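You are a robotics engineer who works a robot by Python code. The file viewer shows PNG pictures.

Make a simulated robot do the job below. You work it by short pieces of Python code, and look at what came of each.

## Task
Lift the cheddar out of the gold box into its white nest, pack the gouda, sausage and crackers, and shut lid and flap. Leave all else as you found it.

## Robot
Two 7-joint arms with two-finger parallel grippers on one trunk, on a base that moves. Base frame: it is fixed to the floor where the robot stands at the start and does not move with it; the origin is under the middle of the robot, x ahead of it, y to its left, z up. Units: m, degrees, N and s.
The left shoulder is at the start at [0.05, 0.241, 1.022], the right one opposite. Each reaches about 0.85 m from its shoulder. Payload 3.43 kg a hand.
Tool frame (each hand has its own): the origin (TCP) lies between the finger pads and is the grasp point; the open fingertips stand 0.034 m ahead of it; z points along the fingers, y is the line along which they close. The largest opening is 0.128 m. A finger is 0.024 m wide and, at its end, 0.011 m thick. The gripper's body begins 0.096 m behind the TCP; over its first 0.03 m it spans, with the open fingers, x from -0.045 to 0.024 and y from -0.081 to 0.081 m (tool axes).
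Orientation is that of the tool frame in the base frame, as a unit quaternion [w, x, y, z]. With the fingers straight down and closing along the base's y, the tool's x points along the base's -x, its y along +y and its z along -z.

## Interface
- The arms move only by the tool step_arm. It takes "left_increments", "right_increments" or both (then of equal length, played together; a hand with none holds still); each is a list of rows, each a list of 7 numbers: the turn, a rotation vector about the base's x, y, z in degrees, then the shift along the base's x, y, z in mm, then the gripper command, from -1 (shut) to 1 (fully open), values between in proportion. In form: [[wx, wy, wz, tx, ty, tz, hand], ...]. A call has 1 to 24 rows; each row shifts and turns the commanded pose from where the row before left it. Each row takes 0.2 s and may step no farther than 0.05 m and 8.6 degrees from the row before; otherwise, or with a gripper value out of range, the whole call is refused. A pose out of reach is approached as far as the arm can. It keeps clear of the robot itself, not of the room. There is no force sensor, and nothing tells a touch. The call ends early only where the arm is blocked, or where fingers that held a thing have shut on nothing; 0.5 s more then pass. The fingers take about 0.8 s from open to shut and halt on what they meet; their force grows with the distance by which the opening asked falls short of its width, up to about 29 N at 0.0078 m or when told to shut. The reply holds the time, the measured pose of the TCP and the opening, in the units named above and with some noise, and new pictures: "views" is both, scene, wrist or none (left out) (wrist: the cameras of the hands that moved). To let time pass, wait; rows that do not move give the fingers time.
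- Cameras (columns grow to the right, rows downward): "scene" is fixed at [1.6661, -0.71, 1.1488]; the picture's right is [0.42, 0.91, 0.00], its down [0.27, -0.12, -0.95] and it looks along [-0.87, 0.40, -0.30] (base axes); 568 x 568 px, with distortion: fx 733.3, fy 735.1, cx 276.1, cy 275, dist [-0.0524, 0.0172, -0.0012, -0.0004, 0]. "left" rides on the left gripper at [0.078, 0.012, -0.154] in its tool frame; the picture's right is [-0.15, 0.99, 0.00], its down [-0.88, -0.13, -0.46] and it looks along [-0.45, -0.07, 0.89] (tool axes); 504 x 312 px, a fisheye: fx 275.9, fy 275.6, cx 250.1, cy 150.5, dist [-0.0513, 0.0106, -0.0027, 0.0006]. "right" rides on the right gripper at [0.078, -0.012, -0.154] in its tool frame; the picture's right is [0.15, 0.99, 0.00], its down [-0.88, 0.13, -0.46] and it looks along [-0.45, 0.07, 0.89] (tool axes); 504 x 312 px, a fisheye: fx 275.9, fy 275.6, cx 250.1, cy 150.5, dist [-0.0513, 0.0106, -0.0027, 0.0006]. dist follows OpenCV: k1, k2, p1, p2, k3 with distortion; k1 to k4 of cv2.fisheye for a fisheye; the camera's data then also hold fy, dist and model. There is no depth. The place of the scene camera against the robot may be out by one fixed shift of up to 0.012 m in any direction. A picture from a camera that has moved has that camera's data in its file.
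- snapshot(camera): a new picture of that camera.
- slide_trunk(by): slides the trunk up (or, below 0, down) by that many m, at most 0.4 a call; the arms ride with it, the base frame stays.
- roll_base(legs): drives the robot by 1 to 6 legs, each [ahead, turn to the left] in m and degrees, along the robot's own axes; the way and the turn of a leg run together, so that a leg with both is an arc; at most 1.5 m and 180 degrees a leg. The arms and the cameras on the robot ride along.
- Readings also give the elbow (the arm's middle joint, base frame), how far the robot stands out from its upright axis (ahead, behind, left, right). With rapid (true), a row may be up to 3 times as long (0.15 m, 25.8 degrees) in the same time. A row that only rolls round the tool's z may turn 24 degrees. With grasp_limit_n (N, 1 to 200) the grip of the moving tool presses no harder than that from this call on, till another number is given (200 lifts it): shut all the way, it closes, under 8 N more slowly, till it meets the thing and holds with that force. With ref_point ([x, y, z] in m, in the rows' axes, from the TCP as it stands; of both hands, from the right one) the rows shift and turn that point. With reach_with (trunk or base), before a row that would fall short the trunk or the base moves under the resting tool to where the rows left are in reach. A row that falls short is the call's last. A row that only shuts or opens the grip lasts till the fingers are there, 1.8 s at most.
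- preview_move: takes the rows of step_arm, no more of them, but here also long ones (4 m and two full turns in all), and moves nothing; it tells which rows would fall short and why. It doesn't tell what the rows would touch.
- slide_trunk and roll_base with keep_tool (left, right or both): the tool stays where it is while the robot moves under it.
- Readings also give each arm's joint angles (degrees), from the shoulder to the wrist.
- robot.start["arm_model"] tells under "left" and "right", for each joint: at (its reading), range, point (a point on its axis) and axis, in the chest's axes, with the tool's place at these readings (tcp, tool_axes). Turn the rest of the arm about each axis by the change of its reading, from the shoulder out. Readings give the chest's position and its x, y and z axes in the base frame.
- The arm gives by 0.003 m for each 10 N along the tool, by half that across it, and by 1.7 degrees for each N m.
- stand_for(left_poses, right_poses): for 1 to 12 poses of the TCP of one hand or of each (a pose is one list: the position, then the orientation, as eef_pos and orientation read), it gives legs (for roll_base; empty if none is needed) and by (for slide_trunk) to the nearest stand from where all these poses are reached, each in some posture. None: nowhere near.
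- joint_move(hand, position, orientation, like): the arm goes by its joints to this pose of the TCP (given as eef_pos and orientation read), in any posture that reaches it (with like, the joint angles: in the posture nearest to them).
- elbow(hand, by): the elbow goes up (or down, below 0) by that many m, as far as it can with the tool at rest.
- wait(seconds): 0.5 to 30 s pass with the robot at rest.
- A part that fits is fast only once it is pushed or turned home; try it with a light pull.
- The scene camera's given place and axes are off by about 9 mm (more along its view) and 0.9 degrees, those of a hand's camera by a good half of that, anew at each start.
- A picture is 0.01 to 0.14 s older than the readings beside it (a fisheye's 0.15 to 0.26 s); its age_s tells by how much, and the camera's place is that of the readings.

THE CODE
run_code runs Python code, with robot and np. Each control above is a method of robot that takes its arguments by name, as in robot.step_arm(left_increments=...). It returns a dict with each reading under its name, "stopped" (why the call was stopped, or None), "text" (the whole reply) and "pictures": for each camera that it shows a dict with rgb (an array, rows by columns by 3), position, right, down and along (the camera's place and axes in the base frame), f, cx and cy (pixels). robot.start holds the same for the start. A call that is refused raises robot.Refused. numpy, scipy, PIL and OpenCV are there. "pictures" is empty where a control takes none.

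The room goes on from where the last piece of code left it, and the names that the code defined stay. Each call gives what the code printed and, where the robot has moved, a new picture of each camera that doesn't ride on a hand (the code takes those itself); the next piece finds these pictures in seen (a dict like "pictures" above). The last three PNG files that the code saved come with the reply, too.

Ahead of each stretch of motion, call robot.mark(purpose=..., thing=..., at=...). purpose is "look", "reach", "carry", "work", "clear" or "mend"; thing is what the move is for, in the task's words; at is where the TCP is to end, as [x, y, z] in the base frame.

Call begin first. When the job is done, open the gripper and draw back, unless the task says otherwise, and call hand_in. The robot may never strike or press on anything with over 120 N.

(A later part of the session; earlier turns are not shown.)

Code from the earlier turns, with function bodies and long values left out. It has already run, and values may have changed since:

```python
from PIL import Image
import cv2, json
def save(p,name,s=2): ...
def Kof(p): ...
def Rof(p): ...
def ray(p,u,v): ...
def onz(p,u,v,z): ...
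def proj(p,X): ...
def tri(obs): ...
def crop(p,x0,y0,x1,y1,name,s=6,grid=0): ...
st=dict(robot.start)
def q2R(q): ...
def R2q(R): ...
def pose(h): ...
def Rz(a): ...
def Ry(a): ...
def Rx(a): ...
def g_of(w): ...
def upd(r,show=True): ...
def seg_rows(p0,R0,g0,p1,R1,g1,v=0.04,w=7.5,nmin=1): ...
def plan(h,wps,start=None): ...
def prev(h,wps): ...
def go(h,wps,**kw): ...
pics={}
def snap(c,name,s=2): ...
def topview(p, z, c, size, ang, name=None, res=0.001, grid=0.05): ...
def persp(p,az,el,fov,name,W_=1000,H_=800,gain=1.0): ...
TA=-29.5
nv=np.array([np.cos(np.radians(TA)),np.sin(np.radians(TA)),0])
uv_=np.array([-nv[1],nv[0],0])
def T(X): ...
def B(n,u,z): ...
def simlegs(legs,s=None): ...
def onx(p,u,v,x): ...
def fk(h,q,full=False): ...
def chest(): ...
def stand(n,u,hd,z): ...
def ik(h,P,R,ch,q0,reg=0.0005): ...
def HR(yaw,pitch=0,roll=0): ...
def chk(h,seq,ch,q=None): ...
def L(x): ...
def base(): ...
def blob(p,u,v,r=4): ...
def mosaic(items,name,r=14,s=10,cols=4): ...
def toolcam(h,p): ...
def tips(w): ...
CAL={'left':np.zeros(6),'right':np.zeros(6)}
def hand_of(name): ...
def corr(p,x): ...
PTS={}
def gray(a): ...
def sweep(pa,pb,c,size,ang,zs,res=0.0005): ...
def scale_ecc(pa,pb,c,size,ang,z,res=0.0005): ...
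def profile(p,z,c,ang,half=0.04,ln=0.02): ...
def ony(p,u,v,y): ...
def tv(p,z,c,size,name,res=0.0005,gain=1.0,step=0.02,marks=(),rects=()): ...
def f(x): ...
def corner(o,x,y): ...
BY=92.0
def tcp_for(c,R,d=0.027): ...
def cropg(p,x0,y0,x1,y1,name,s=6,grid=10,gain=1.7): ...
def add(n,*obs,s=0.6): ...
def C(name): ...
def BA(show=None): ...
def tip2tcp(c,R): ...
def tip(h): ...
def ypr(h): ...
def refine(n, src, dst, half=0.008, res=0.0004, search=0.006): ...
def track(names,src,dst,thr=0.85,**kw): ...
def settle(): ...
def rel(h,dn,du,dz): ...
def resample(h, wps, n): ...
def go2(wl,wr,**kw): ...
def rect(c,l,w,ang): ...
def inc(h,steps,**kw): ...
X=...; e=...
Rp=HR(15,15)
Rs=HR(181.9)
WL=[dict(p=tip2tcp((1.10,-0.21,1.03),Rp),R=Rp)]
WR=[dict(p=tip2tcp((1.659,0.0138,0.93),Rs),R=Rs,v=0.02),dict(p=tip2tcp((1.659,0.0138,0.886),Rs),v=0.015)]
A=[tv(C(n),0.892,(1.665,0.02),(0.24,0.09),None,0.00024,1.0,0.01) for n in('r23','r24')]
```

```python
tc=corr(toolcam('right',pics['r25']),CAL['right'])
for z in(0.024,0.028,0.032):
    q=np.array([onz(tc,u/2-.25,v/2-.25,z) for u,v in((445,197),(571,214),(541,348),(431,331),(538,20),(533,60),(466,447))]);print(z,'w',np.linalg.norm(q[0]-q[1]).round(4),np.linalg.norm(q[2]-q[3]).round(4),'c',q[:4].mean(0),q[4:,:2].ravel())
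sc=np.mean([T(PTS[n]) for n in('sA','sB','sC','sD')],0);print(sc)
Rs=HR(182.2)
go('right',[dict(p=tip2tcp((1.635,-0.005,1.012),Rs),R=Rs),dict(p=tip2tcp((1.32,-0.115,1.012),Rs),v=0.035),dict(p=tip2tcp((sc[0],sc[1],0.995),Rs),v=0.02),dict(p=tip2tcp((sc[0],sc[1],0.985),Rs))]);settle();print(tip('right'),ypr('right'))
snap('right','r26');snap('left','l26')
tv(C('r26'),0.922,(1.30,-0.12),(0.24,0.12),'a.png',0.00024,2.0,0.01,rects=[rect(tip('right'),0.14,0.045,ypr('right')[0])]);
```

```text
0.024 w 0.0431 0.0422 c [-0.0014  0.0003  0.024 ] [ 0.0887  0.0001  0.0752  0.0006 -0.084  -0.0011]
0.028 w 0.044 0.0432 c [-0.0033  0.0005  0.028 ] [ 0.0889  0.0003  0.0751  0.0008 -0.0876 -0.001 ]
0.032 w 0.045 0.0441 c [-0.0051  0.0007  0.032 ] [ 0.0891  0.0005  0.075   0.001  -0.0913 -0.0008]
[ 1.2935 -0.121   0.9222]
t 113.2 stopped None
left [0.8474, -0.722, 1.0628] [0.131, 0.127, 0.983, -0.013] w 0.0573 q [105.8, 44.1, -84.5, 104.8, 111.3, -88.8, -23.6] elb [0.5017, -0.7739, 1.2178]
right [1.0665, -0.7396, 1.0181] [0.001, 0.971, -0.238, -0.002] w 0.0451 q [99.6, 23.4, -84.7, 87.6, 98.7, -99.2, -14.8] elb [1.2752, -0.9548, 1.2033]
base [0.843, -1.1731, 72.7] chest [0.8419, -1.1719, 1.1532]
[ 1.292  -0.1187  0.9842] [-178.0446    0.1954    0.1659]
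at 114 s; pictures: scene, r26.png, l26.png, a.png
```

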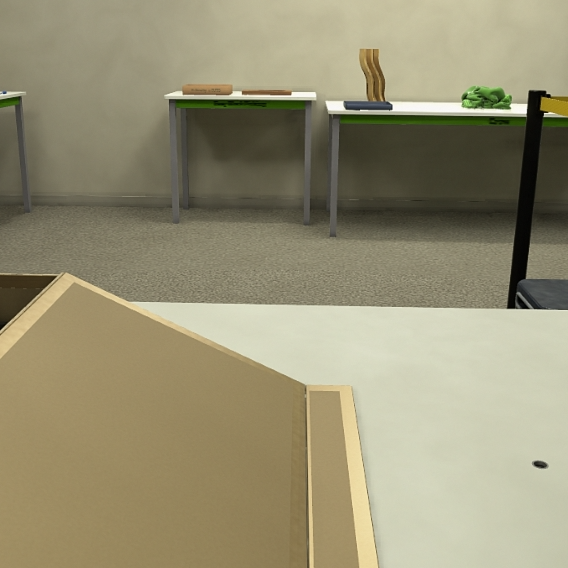

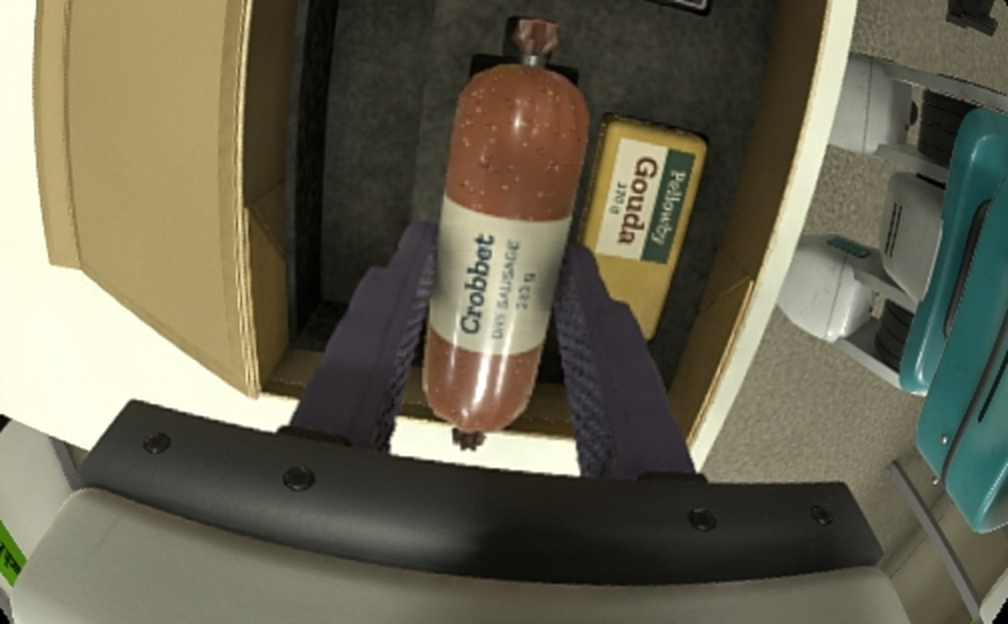

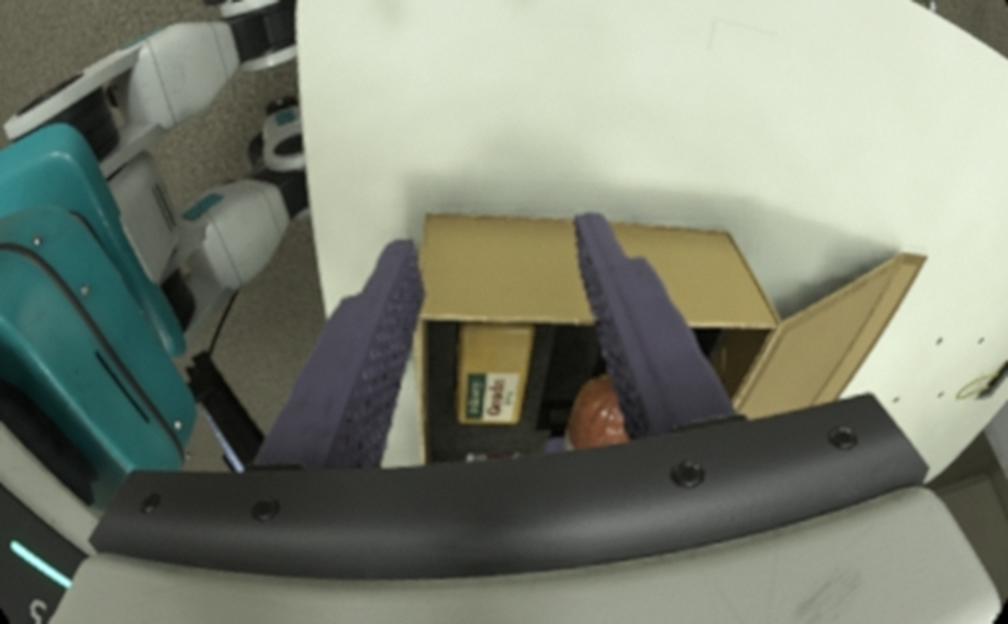

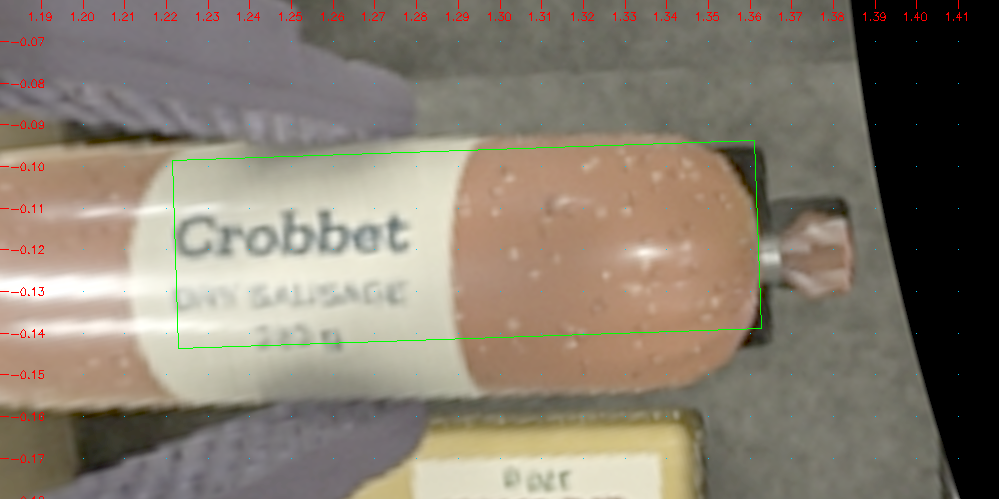

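```python
go('right',[dict(p=tip2tcp((1.2915,-0.122,0.940),Rs),R=Rs,v=0.016)]);settle();print(tip('right'),ypr('right'))
snap('right','r27');snap('left','l27')
tv(C('r27'),0.922,(1.30,-0.12),(0.24,0.12),'a.png',0.00024,2.0,0.01,rects=[rect(tip('right'),0.14,0.045,ypr('right')[0])]);print(T(C('r27')['position']))
```

```text
t 114.6 stopped None
left [0.8471, -0.722, 1.0628] [0.131, 0.127, 0.983, -0.013] w 0.0573 q [105.8, 44.1, -84.5, 104.8, 111.3, -88.8, -23.6] elb [0.5017, -0.7739, 1.2178]
right [1.0661, -0.744, 0.975] [-0.003, 0.972, -0.234, -0.002] w 0.0451 q [95.4, 24.6, -86.5, 91.1, 94.8, -95.3, -13.6] elb [1.2773, -0.9538, 1.1792]
base [0.843, -1.1731, 72.7] chest [0.8417, -1.1719, 1.1532]
[ 1.2939 -0.1225  0.941 ] [-177.6828    0.1652   -0.1958]
[ 1.3717 -0.1122  1.1287]
at 115 s; pictures: scene, r27.png, l27.png, a.png
```

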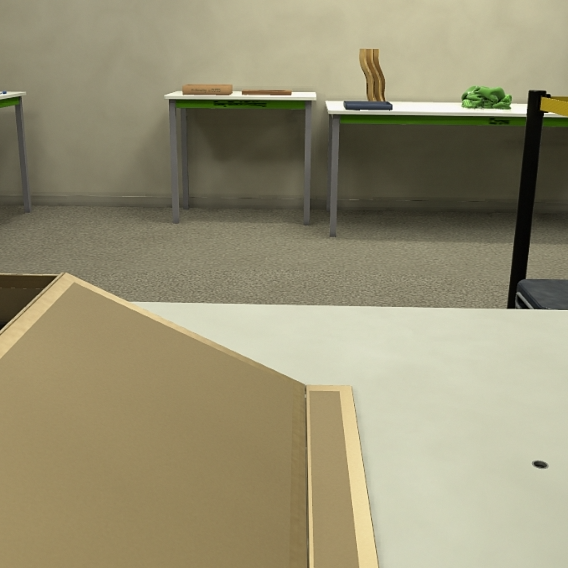

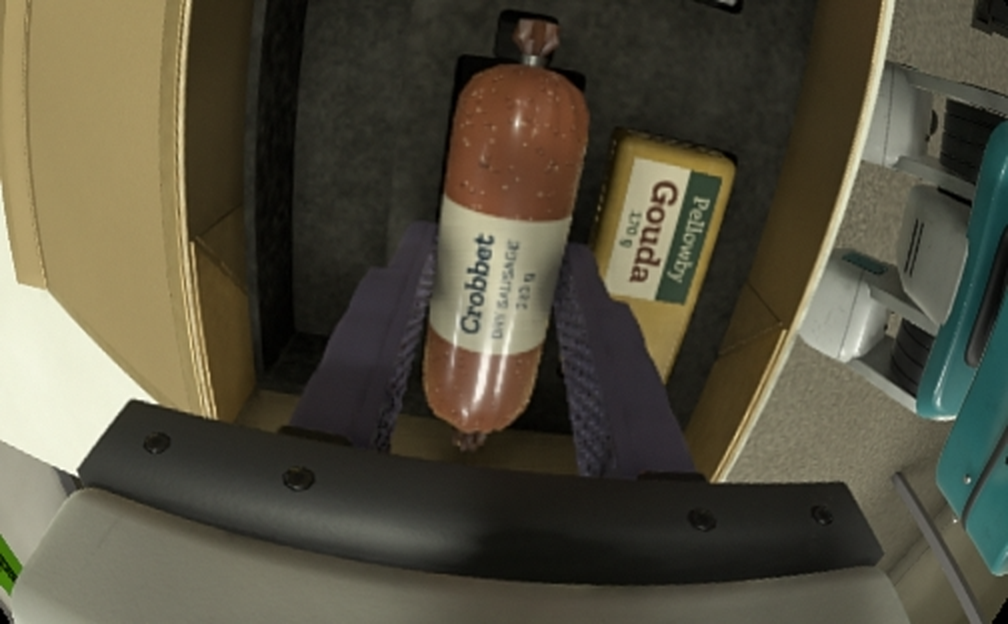

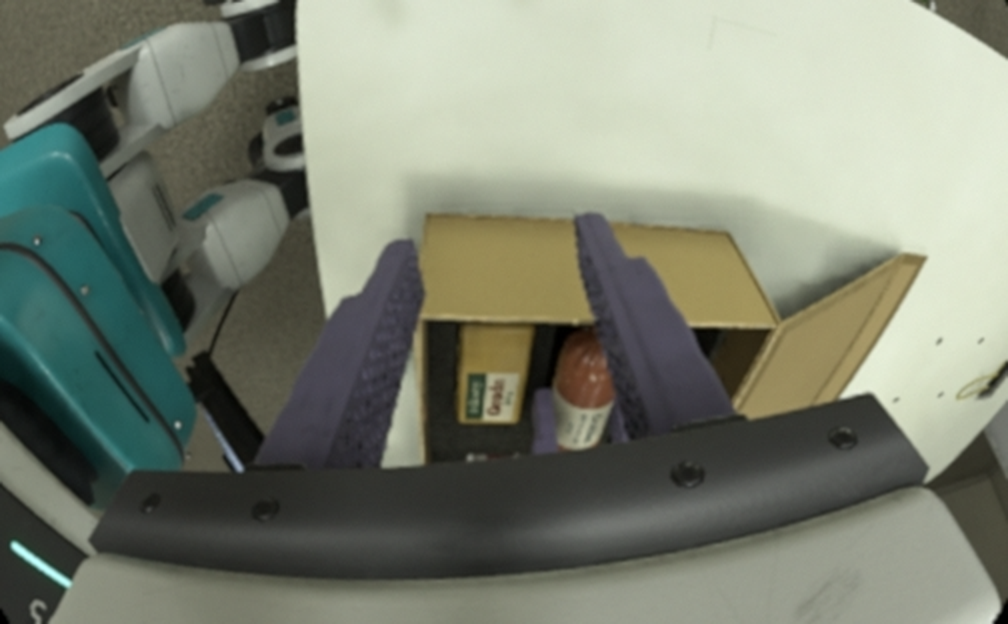

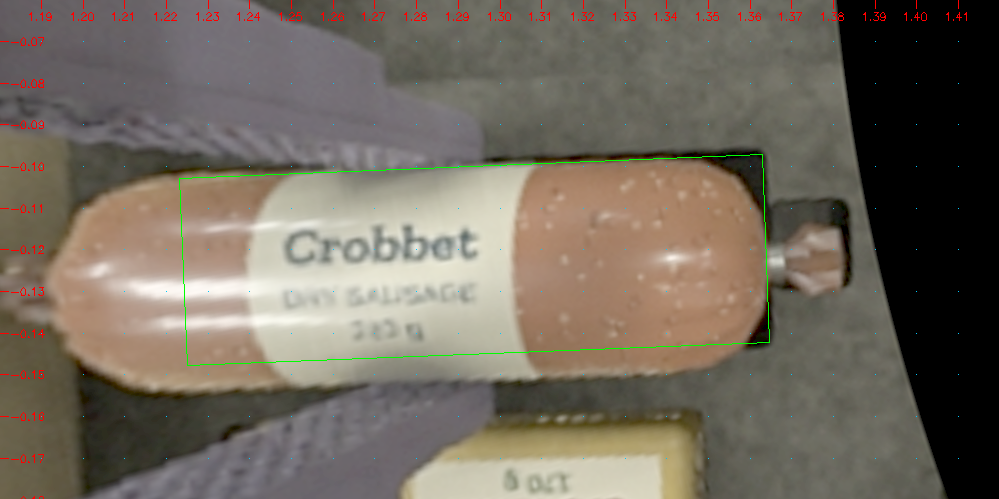

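```python
r=inc('right',[(-1.0,2.3,-2),(0,0,-5),(0,0,-5),(0,0,-3)]);print(r['stopped'],tip('right'),ypr('right'))
if tip('right')[2]<0.928: r=inc('right',[(0,0,-3)])
settle();print(tip('right'),ypr('right'))
snap('right','r28');snap('left','l28')
tv(C('r28'),0.922,(1.30,-0.12),(0.24,0.12),'a.png',0.00024,2.0,0.01);print(T(C('r28')['position']))
```

```text
None [ 1.2917 -0.1203  0.9276] [-177.6828    0.1652   -0.1958]
[ 1.2932 -0.12    0.9235] [-177.6828    0.1652   -0.1958]
[ 1.3724 -0.1098  1.1114]
at 117 s; pictures: scene, r28.png, l28.png, a.png
```

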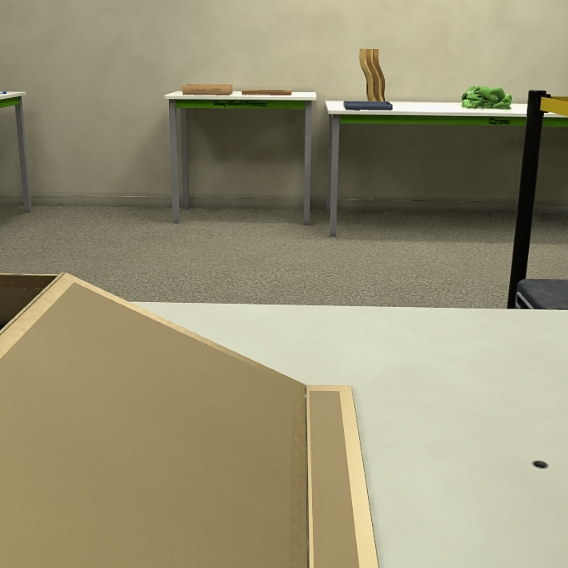

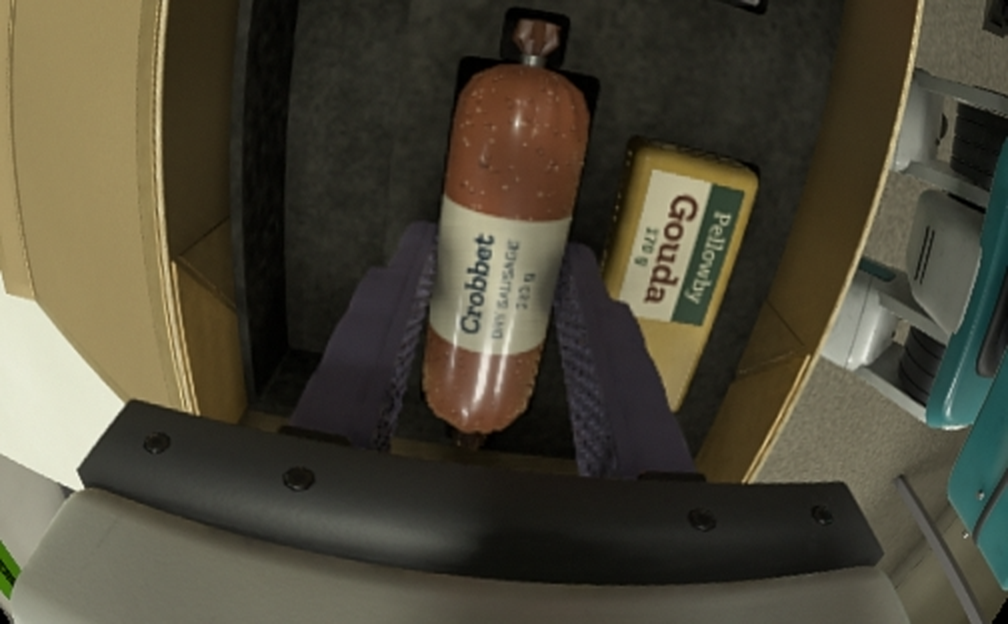

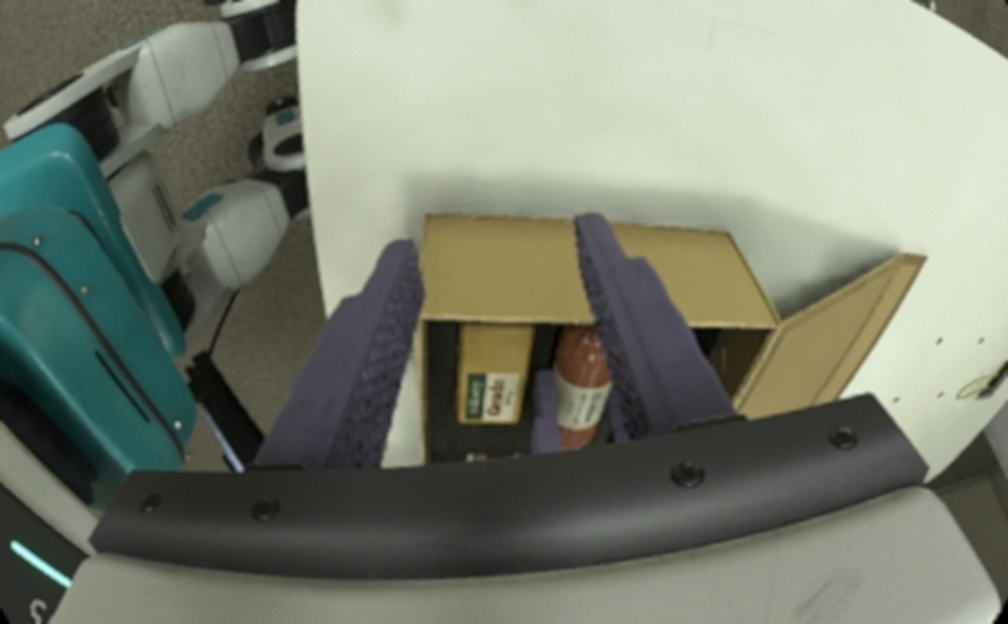

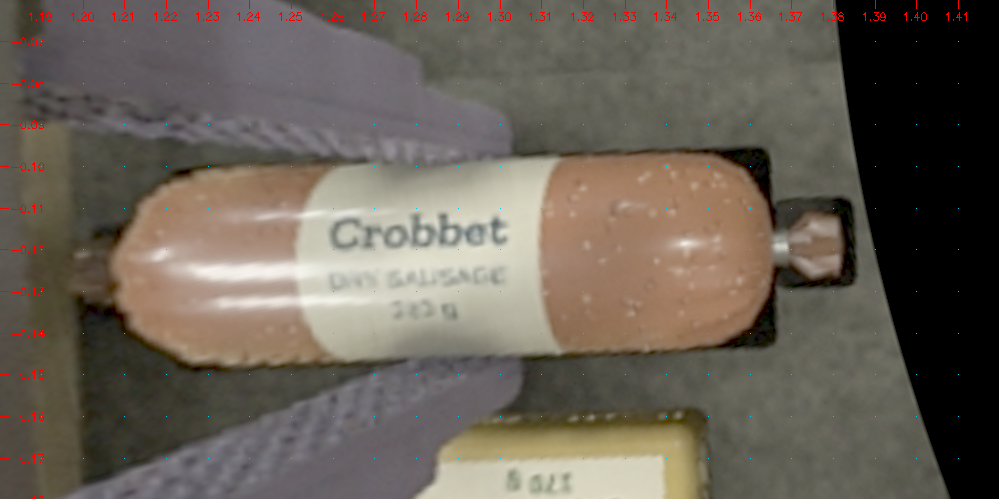

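```python
robot.mark(purpose='clear',thing='sausage',at=L(rel('right',0,0,0.075)))
go('right',[dict(g=g_of(0.0515)),dict(p=rel('right',0,0,0.03),v=0.02),dict(p=rel('right',0.03,0.02,0.08),v=0.025)]);settle();print(tip('right'),ypr('right'));snap('right','r29');snap('left','l29')
tv(C('r29'),0.922,(1.31,-0.10),(0.26,0.22),'a.png',0.00025,2.0,0.01);print(T(C('r29')['position']))
```

```text
t 119.4 stopped None
left [0.847, -0.7221, 1.0627] [0.131, 0.127, 0.983, -0.013] w 0.0573 q [105.8, 44.1, -84.5, 104.8, 111.3, -88.8, -23.6] elb [0.5017, -0.7739, 1.2178]
right [1.1017, -0.7393, 1.039] [-0.001, 0.972, -0.233, -0.002] w 0.0509 q [101.9, 27.2, -84.6, 86.1, 100.0, -101.1, -20.2] elb [1.2845, -0.968, 1.2086]
base [0.843, -1.1732, 72.7] chest [0.842, -1.1718, 1.1517]
[ 1.3226 -0.1007  1.0049] [-177.5716    0.0537   -0.2229]
[ 1.4023 -0.0892  1.1941]
at 120 s; pictures: scene, r29.png, l29.png, a.png
```

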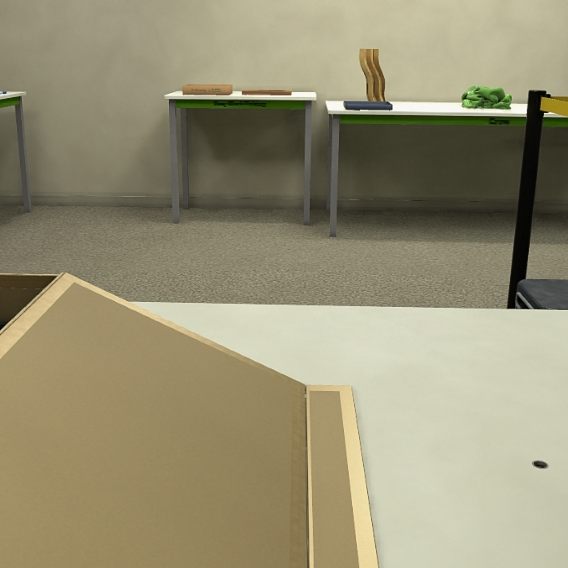

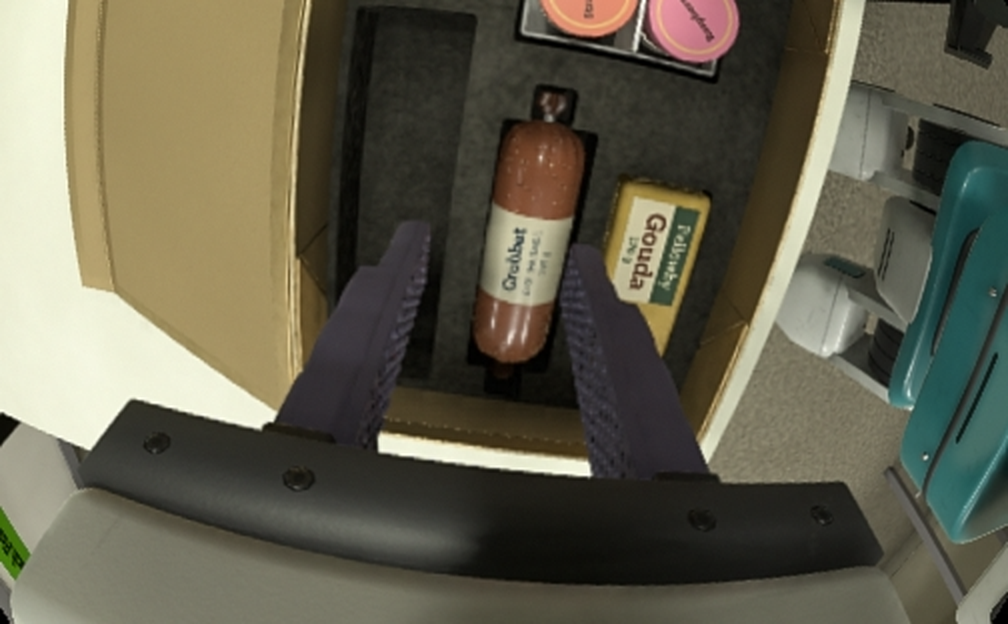

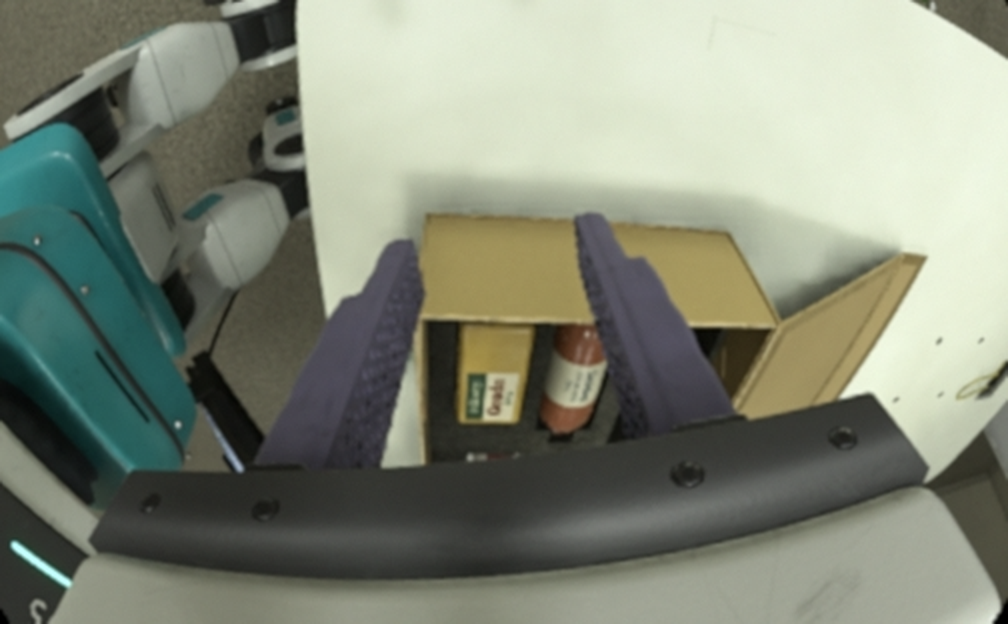

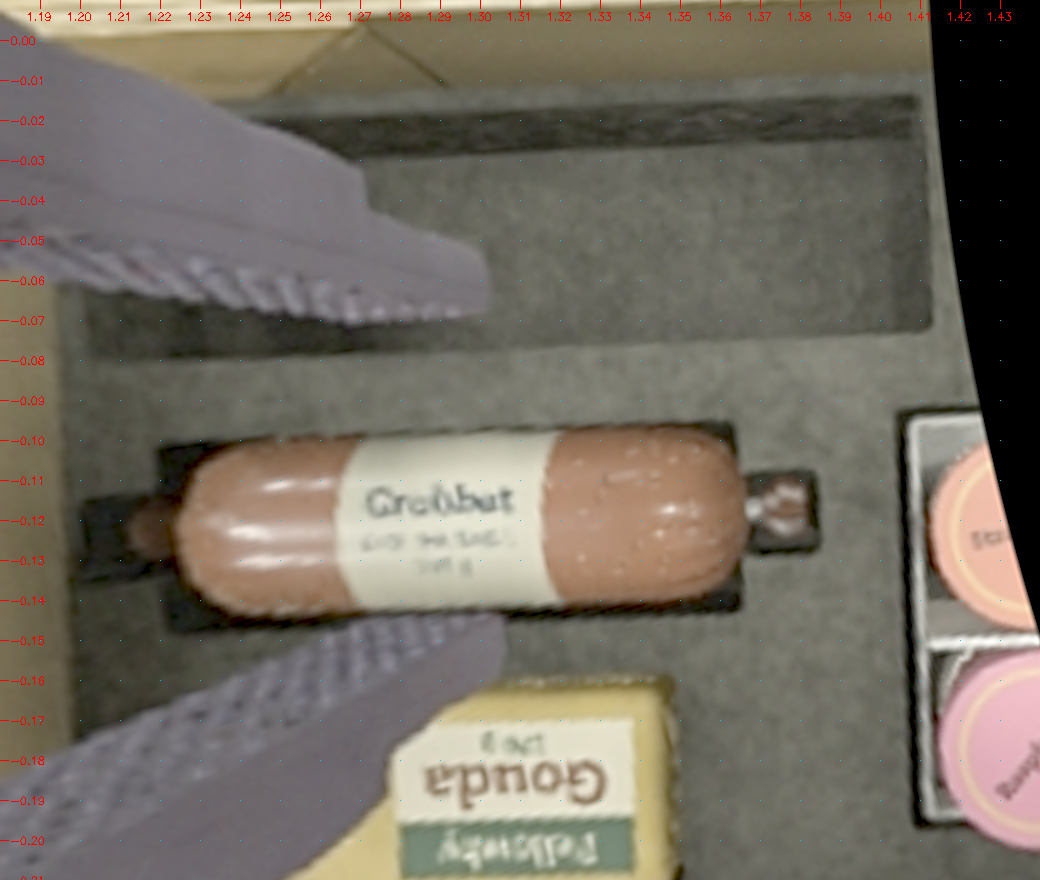

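```python
zs=np.arange(0.905,0.93,0.001)
print(sweep(C('r25'),C('r17'),(1.615,0.095),(0.04,0.06),92,zs),sweep(C('r25'),C('r16'),(1.615,0.095),(0.04,0.06),92,zs),sweep(C('r25'),C('r24'),(1.62,0.16),(0.04,0.1),92,zs),sweep(C('r25'),C('r9'),(1.62,0.16),(0.045,0.17),92,zs),sweep(C('r17'),C('r16'),(1.615,0.095),(0.04,0.06),92,zs))
A=[tv(C(n),0.917,(1.62,0.16),(0.1,0.25),None,0.0003,1.4,0.02) for n in('r25','r24','r17','r9')];Image.fromarray(np.hstack(A)).save('a.png')
for t,uu in((12,0.15),(14,0.155),(15,0.16),(16,0.163)):
    R2=HR(BY,t);print(t,uu,end=' ');prev('right',[dict(p=tip2tcp((1.618,uu-0.008,0.97),R2),R=R2),dict(p=tip2tcp((1.618,uu,0.91),R2))])
```

```text
(np.float64(0.927), np.float64(0.6159545452076853)) (np.float64(0.925), np.float64(0.9059585404217247)) (np.float64(0.924), np.float64(0.8372334572942886)) (np.float64(0.921), np.float64(0.8277291161405481)) (np.float64(0.917), np.float64(0.9561962586552878))
12 0.15 every row is in reach
14 0.155 every row is in reach
15 0.16 every row is in reach
16 0.163 every row is in reach
at 120 s; pictures: scene, a.png
```

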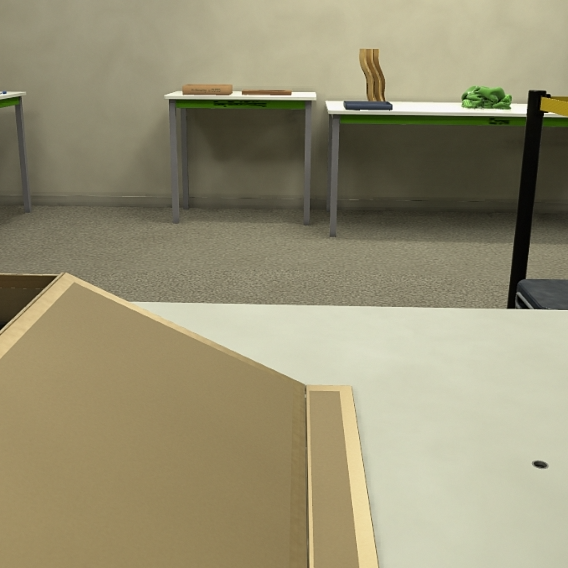

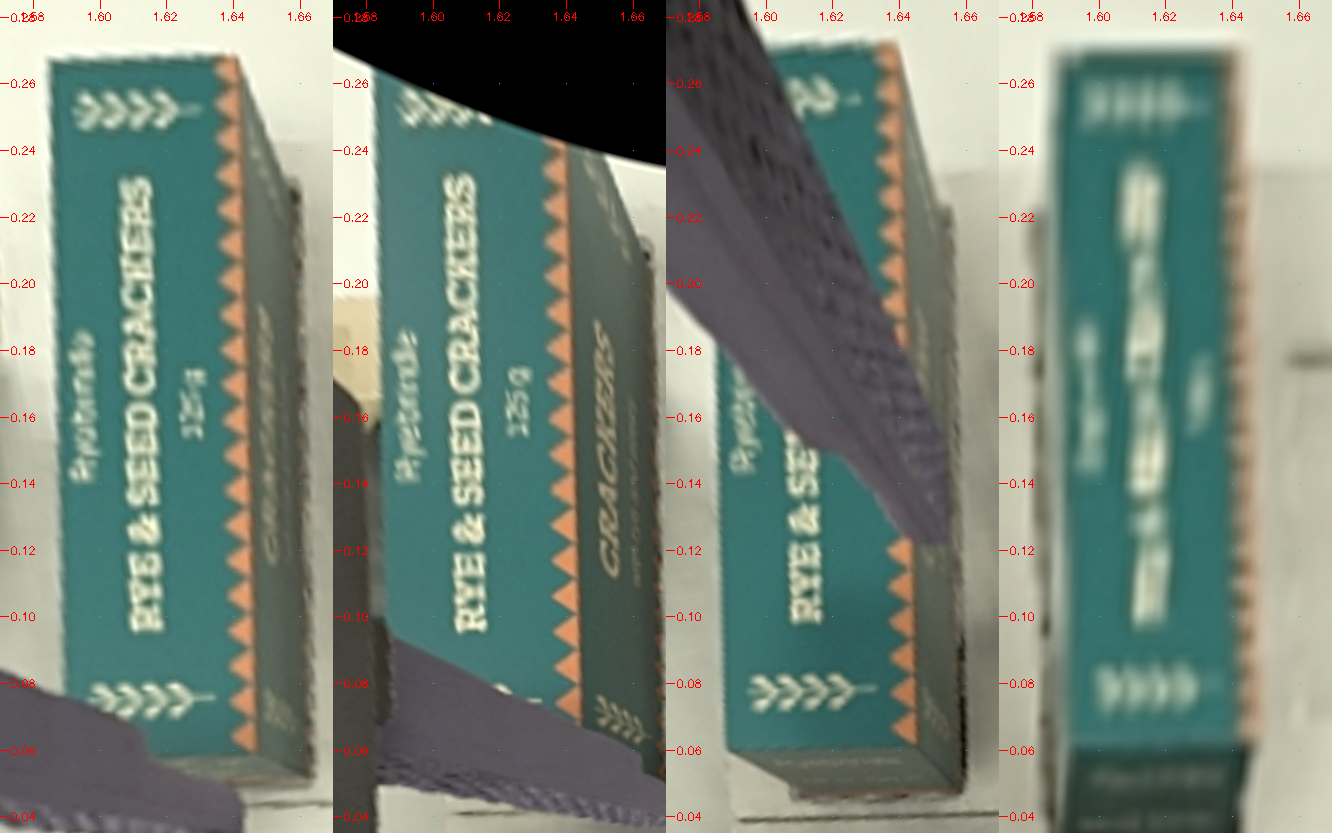

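```python
Rk=HR(91.6,14)
robot.mark(purpose='reach',thing='crackers',at=L(tip2tcp((1.6185,0.157,0.915),Rk)))
go('right',[dict(p=tip2tcp((1.565,0.085,0.998),HR(106,12)),R=HR(106,12),g=g_of(0.072),w=8),dict(p=tip2tcp((1.6185,0.153,0.945),Rk),R=Rk,v=0.027)]);settle();print(tip('right'),ypr('right'));snap('right','r30')
print(sweep(C('r25'),C('r30'),(1.618,0.12),(0.045,0.09),92,zs))
A=[tv(C(n),0.922,(1.62,0.16),(0.1,0.25),None,0.0003,1.4,0.02) for n in('r25','r30')];Image.fromarray(np.hstack(A)).save('a.png')
```

```text
t 123.2 stopped None
left [0.847, -0.7222, 1.0629] [0.13, 0.128, 0.983, -0.013] w 0.0573 q [105.8, 44.1, -84.6, 104.8, 111.3, -88.8, -23.6] elb [0.5017, -0.7739, 1.2178]
right [1.4805, -0.6706, 0.9751] [0.103, -0.512, 0.85, 0.062] w 0.0731 q [94.6, 32.1, -86.8, 24.4, 85.8, -82.1, 2.5] elb [1.3108, -0.9809, 1.176]
base [0.843, -1.1732, 72.7] chest [0.8419, -1.1719, 1.1522]
[1.6185 0.1539 0.9422] [91.6335 13.9134 -0.0647]
(np.float64(0.919), np.float64(0.7211190150516071))
at 124 s; pictures: scene, r30.png, a.png
```

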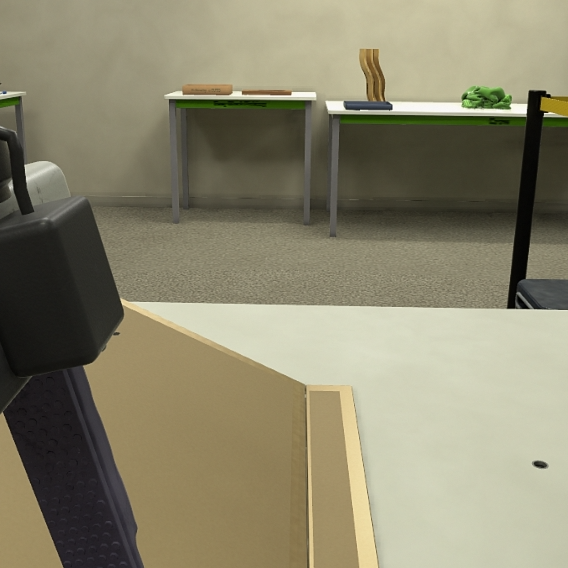

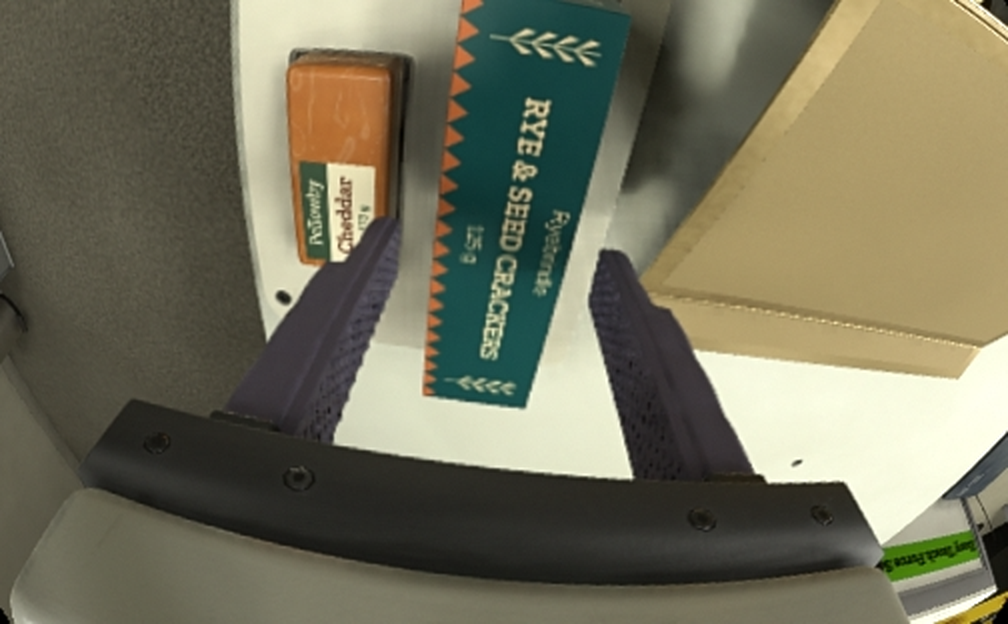

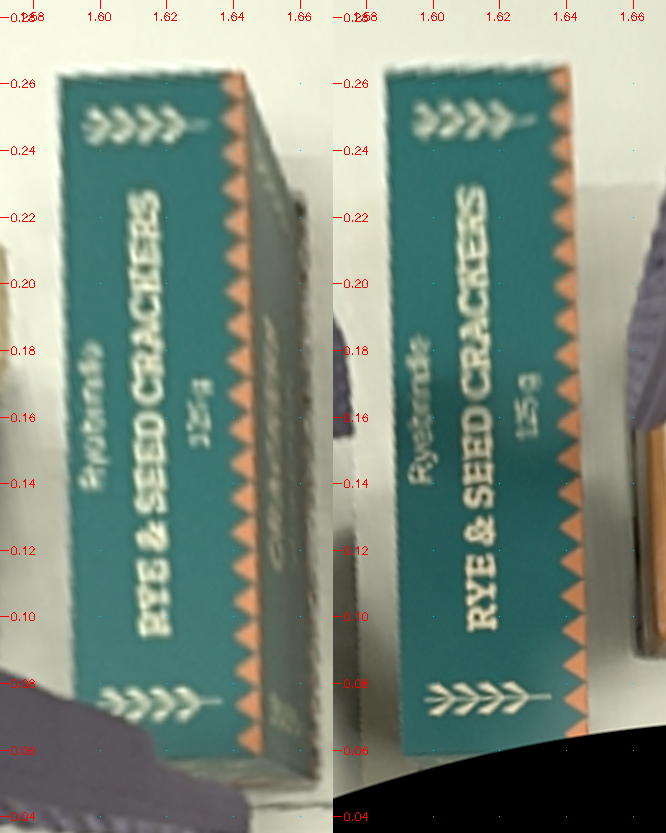

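```python
go('right',[dict(p=tip2tcp((1.6163,0.158,0.9150),Rk),R=Rk,v=0.01)]);print(tip('right'),ypr('right'))
go('right',[dict(g=-1)],grasp_limit_n=12);settle();print(tip('right'),ypr('right'));crP=pose('right');snap('right','r31')
if 0.05<st['right_grip_width']<0.06:
    robot.mark(purpose='carry',thing='crackers',at=L(B(1.32,-0.055,0.975)))
    go('right',[dict(p=rel('right',0,0,0.018),v=0.009),dict(p=rel('right',0,-0.025,0.09),v=0.026)]);settle()
snap('right','r32');print(tip('right'))
```

```text
t 124.7 stopped None
left [0.847, -0.722, 1.0628] [0.13, 0.126, 0.983, -0.014] w 0.0573 q [105.8, 44.1, -84.6, 104.8, 111.3, -88.8, -23.6] elb [0.5017, -0.7739, 1.2178]
right [1.4798, -0.6665, 0.9476] [0.104, -0.512, 0.85, 0.062] w 0.0731 q [91.7, 31.2, -86.0, 23.1, 85.4, -79.4, 2.2] elb [1.3037, -0.9797, 1.1603]
base [0.843, -1.1731, 72.7] chest [0.842, -1.1717, 1.1522]
[1.616  0.1568 0.9146] [91.6335 13.9134 -0.0647]
t 126.2 stopped None
left [0.847, -0.7221, 1.0628] [0.13, 0.126, 0.983, -0.014] w 0.0573 q [105.8, 44.1, -84.6, 104.8, 111.3, -88.8, -23.6] elb [0.5017, -0.7739, 1.2178]
right [1.4798, -0.6665, 0.9476] [0.104, -0.513, 0.85, 0.061] w 0.0563 q [91.7, 31.2, -86.0, 23.2, 85.3, -79.4, 2.3] elb [1.3037, -0.9797, 1.1603]
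base [0.843, -1.1731, 72.7] chest [0.8419, -1.1718, 1.1522]
[1.6163 0.1566 0.9148] [91.707  13.7702  0.1444]
t 128.4 stopped None
left [0.8471, -0.7216, 1.061] [0.13, 0.126, 0.983, -0.014] w 0.0573 q [105.8, 44.1, -84.6, 104.8, 111.3, -88.8, -23.6] elb [0.5017, -0.7739, 1.2178]
right [1.4678, -0.6867, 1.0394] [0.103, -0.512, 0.85, 0.063] w 0.0564 q [101.5, 38.0, -88.1, 36.8, 86.1, -88.8, 9.0] elb [1.3284, -1.0086, 1.2009]
base [0.843, -1.1732, 72.7] chest [0.8422, -1.1715, 1.1522]
[1.6154 0.1333 1.0061]
at 129 s; pictures: scene, r31.png, r32.png
```

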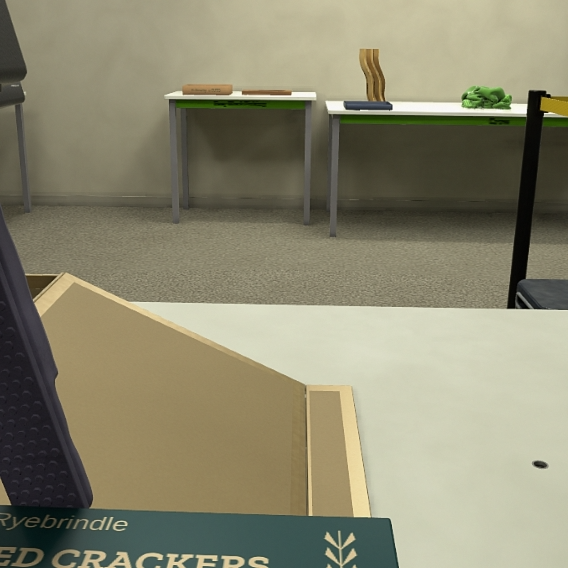

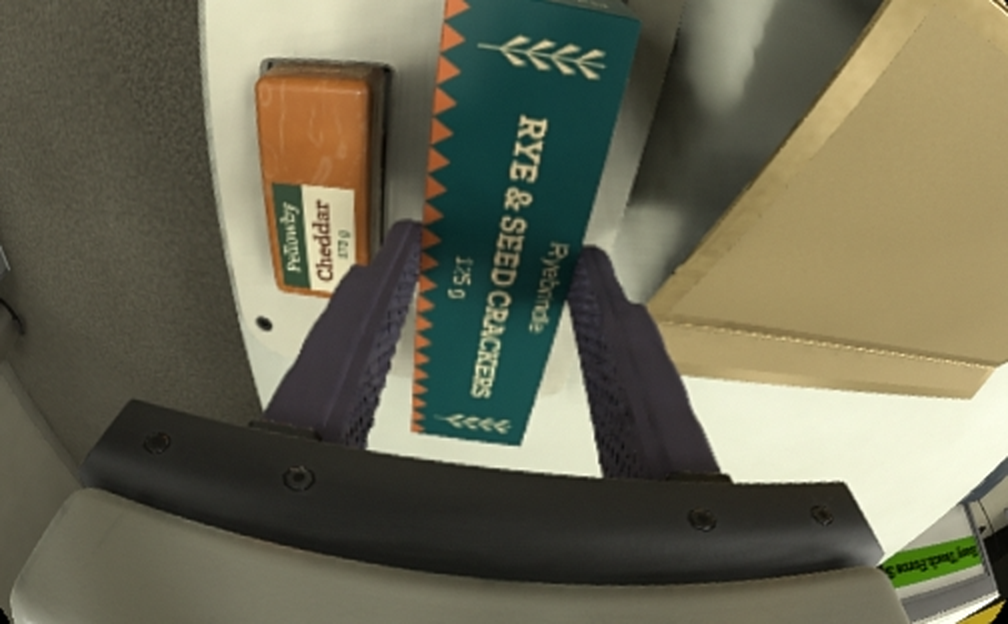

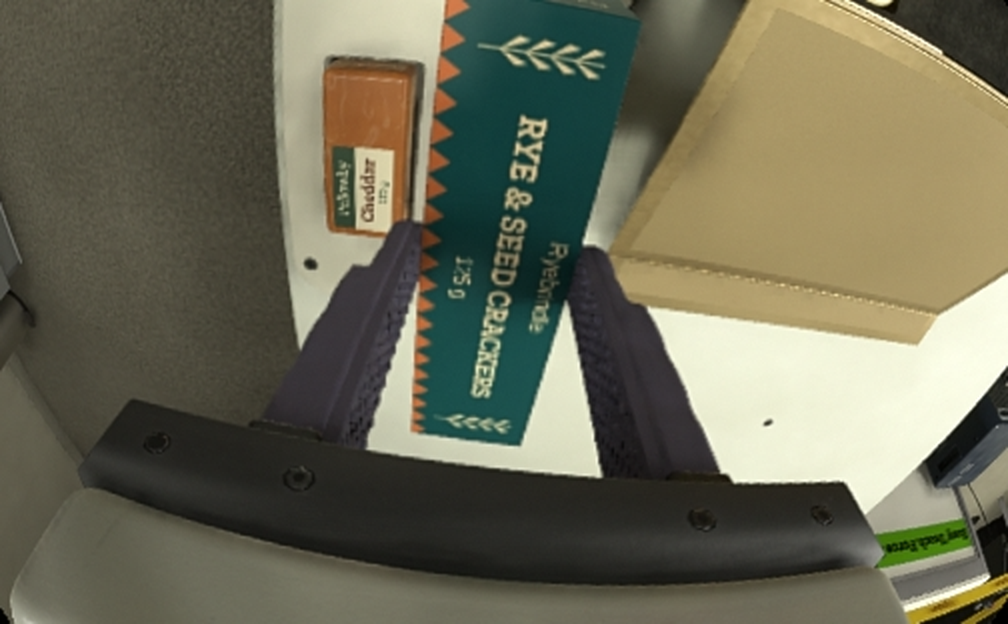

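```python
BA_=2.2
bx=np.array([np.cos(np.radians(BA_)),np.sin(np.radians(BA_))]);by=np.array([-bx[1],bx[0]]);O=np.array([1.2935,-0.121])
def X2T(a,b): return O+a*bx+b*by
def T2X(p): d=np.array(p[:2])-O;return np.array([d@bx,d@by])
def edge(p,z,a,b,axis,half=0.005,ln=0.02):
    # position of the strongest step across 'axis' (0: along box length, 1: across) near (a,b) in box axes
    s=np.arange(-half,half,0.0001);t=np.linspace(-ln/2,ln/2,40);S,Tt=np.meshgrid(s,t)
    A_,B_=(a+S,b+Tt) if axis==0 else (a+Tt,b+S)
    P=O+A_.ravel()[:,None]*bx+B_.ravel()[:,None]*by;Wd=P[:,:1]*nv+P[:,1:]*uv_+[0,0,z];uv=proj(p,Wd).astype(np.float32)
    g=cv2.remap(gray(p['rgb']),uv[:,0].reshape(S.shape),uv[:,1].reshape(S.shape),cv2.INTER_CUBIC).mean(0)
    from scipy.ndimage import gaussian_filter1d
    d=gaussian_filter1d(g,4,order=1);i=np.abs(d[5:-5]).argmax()+5;return round(float((a if axis==0 else b)+s[i])*1e3,1),round(float(d[i]*10),1)
for n in('l18','l23','l19','r10','r11','r13','r12','r29'):
    p=C(n);z=0.922
    print(n,'sausL',edge(p,z,-0.072,0.018,0,ln=0.006),'sausR',edge(p,z,0.072,0.019,0,ln=0.006),'sausBackL',edge(p,z,-0.066,0.024,1,ln=0.008),'sausBackR',edge(p,z,0.066,0.024,1,ln=0.008),
      '\n    crL',edge(p,z,-0.089,0.094,0,0.004,ln=0.012),'crR',edge(p,z,0.121,0.085,0,0.004,ln=0.03),'front',edge(p,z,0.06,0.044,1,ln=0.04),edge(p,z,-0.06,0.044,1,ln=0.04),'back',edge(p,z,0.06,0.102,1,0.003,ln=0.04),edge(p,z,-0.06,0.102,1,0.003,ln=0.04),'wall',edge(p,z,0.06,0.108,1,0.004,ln=0.04))
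c31=C('r31');K=np.array([T(onz(c31,u/2-.25,v/2-.25,0.922)) for u,v in((410,432),(521,446),(640,19))]);print(K,np.linalg.norm(K[0]-K[1]),np.linalg.norm(K[1]-K[2]),(K[0]+K[2])/2)
mosaic([(pics['r32'],u/2-.25,v/2-.25) for u,v in((410,432),(521,446),(640,19))],'a.png')
```

```text
l18 sausL (-72.9, -10.4) sausR (71.8, 7.9) sausBackL (21.6, 16.2) sausBackR (22.2, 14.1) 
    crL (-88.6, -5.0) crR (122.0, 5.8) front (41.7, -6.3) (41.3, -7.2) back (101.6, 7.0) (101.2, 8.2) wall (107.3, -2.5)
l23 sausL (-73.6, -9.3) sausR (69.9, 9.6) sausBackL (22.7, 15.6) sausBackR (22.8, 14.8) 
    crL (-89.2, -4.1) crR (122.4, 5.7) front (42.6, -6.1) (42.2, -6.4) back (102.9, 6.8) (102.3, 7.8) wall (104.6, 2.5)
l19 sausL (-72.8, -11.4) sausR (72.0, 8.9) sausBackL (21.9, 20.8) sausBackR (22.5, 15.6) 
    crL (-91.8, 17.0) crR (117.6, 5.0) front (41.9, -7.6) (41.4, -8.2) back (101.8, 7.2) (101.3, 9.3) wall (107.0, -2.8)
r10 sausL (-72.8, -8.3) sausR (72.2, 31.9) sausBackL (25.3, 14.1) sausBackR (24.3, 26.8) 
    crL (-88.7, 0.8) crR (117.5, 0.0) front (43.5, -10.6) (40.8, 3.0) back (103.6, 12.0) (104.0, 9.7) wall (104.5, 5.1)
r11 sausL (-76.4, 0.5) sausR (72.2, 25.9) sausBackL (20.2, 0.7) sausBackR (24.2, 23.6) 
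    crL (-87.2, -1.5) crR (118.1, -5.1) front (43.3, -8.3) (44.0, -16.7) back (103.2, 10.3) (103.7, 8.0) wall (104.5, 2.0)
r13 sausL (-67.7, -2.2) sausR (72.7, 25.6) sausBackL (22.3, 12.8) sausBackR (23.0, 23.2) 
    crL (-86.3, -1.7) crR (117.5, 0.3) front (42.1, -7.1) (41.7, -14.4) back (102.1, 10.7) (101.8, 10.3) wall (107.2, -2.9)
r12 sausL (-68.0, 0.8) sausR (72.3, 26.5) sausBackL (25.2, -1.1) sausBackR (22.5, 29.6) 
    crL (-86.8, -4.2) crR (121.9, 20.3) front (41.7, -11.8) (42.4, -18.6) back (101.2, 12.2) (101.7, 10.0) wall (106.4, -2.8)
r29 sausL (-74.2, -8.3) sausR (71.5, 24.2) sausBackL (23.4, 14.1) sausBackR (23.6, 22.5) 
    crL (-86.6, 1.2) crR (121.8, 15.9) front (43.1, -11.6) (43.1, -12.2) back (103.4, 11.6) (101.1, -3.8) wall (104.5, 2.6)
[[1.642  0.2657 0.922 ]
 [1.5857 0.2642 0.922 ]
 [1.5918 0.0579 0.922 ]] 0.05638563149429996 0.2064224982582367 [1.6169 0.1618 0.922 ]
at 129 s; pictures: a.png
```

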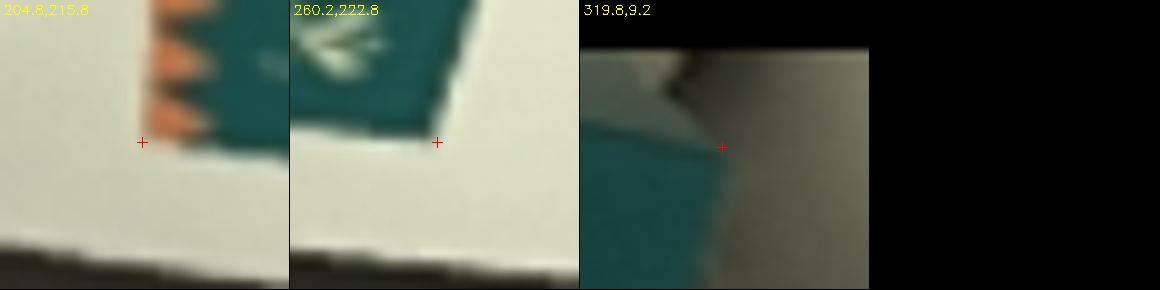

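```python
Pg,Rg_=crP;Rk0=Rz(TA+91.7);kR=Rg_.inv()*Rk0;kP=Rg_.inv().apply(B(1.6167,0.1619,0.922-0.056)-Pg)   # carton's bottom centre in the tool frame
def hand_for(a,b,z,phi,yaw=182.2):
    Rk=Rz(TA+yaw)*Rx(-phi);R=Rk*kR.inv();return dict(p=B(*X2T(a,b),z)-R.apply(kP),R=R)
def carton():
    P,R=pose('right');c=P+R.apply(kP);Rk=R*kR;e=(Rz(-TA)*Rk).as_euler('ZYX',degrees=True);t=T(c);return T2X(t)*1e3,round(t[2],4),e
w=hand_for(0.0168,0.0724,0.935,7);print(T(w['p']),T(w['R'].apply([0,0,1])))
W=[dict(p=rel('right',-0.015,-0.04,0.034),R=Rz(8)*pose('right')[1],v=0.03),dict(hand_for(0.026,0.068,0.992,7),v=0.035),dict(hand_for(0.0175,0.0715,0.975,7),v=0.02),dict(hand_for(0.0168,0.0724,0.936,7),v=0.014)]
r=prev('right',W+[hand_for(0.0168,0.0736,0.903,7)])
robot.mark(purpose='carry',thing='crackers',at=L(hand_for(0.0168,0.0736,0.903,7)['p']))
if 'every row' in r['text'] and T(w['R'].apply([0,0,1]))[1]>0.05:
    go('right',W);settle();print(carton());snap('right','r33');snap('left','l33')
    tv(C('r33'),0.922,(1.31,-0.08),(0.26,0.20),'a.png',0.00025,2.0,0.01);print(T(C('r33')['position']))
```

```text
[ 1.3213 -0.0579  1.0161] [-0.2423  0.1066 -0.9643]
every row is in reach
t 132.8 stopped None
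left [0.8472, -0.7216, 1.0612] [0.13, 0.126, 0.983, -0.014] w 0.0573 q [105.7, 44.1, -84.6, 104.8, 111.3, -88.7, -23.6] elb [0.5043, -0.7732, 1.218]
right [1.1235, -0.7013, 1.0156] [-0.086, 0.964, -0.227, -0.107] w 0.0564 q [96.0, 36.3, -82.2, 90.4, 95.1, -85.5, -26.1] elb [1.3225, -0.9979, 1.1821]
base [0.843, -1.1731, 72.7] chest [0.8424, -1.1711, 1.1524]
(array([18.1273, 72.8702]), np.float64(0.935), array([-177.8252,   -0.5385,   -6.8747]))
[ 1.438  -0.0626  1.146 ]
at 133 s; pictures: scene, r33.png, l33.png, a.png
```

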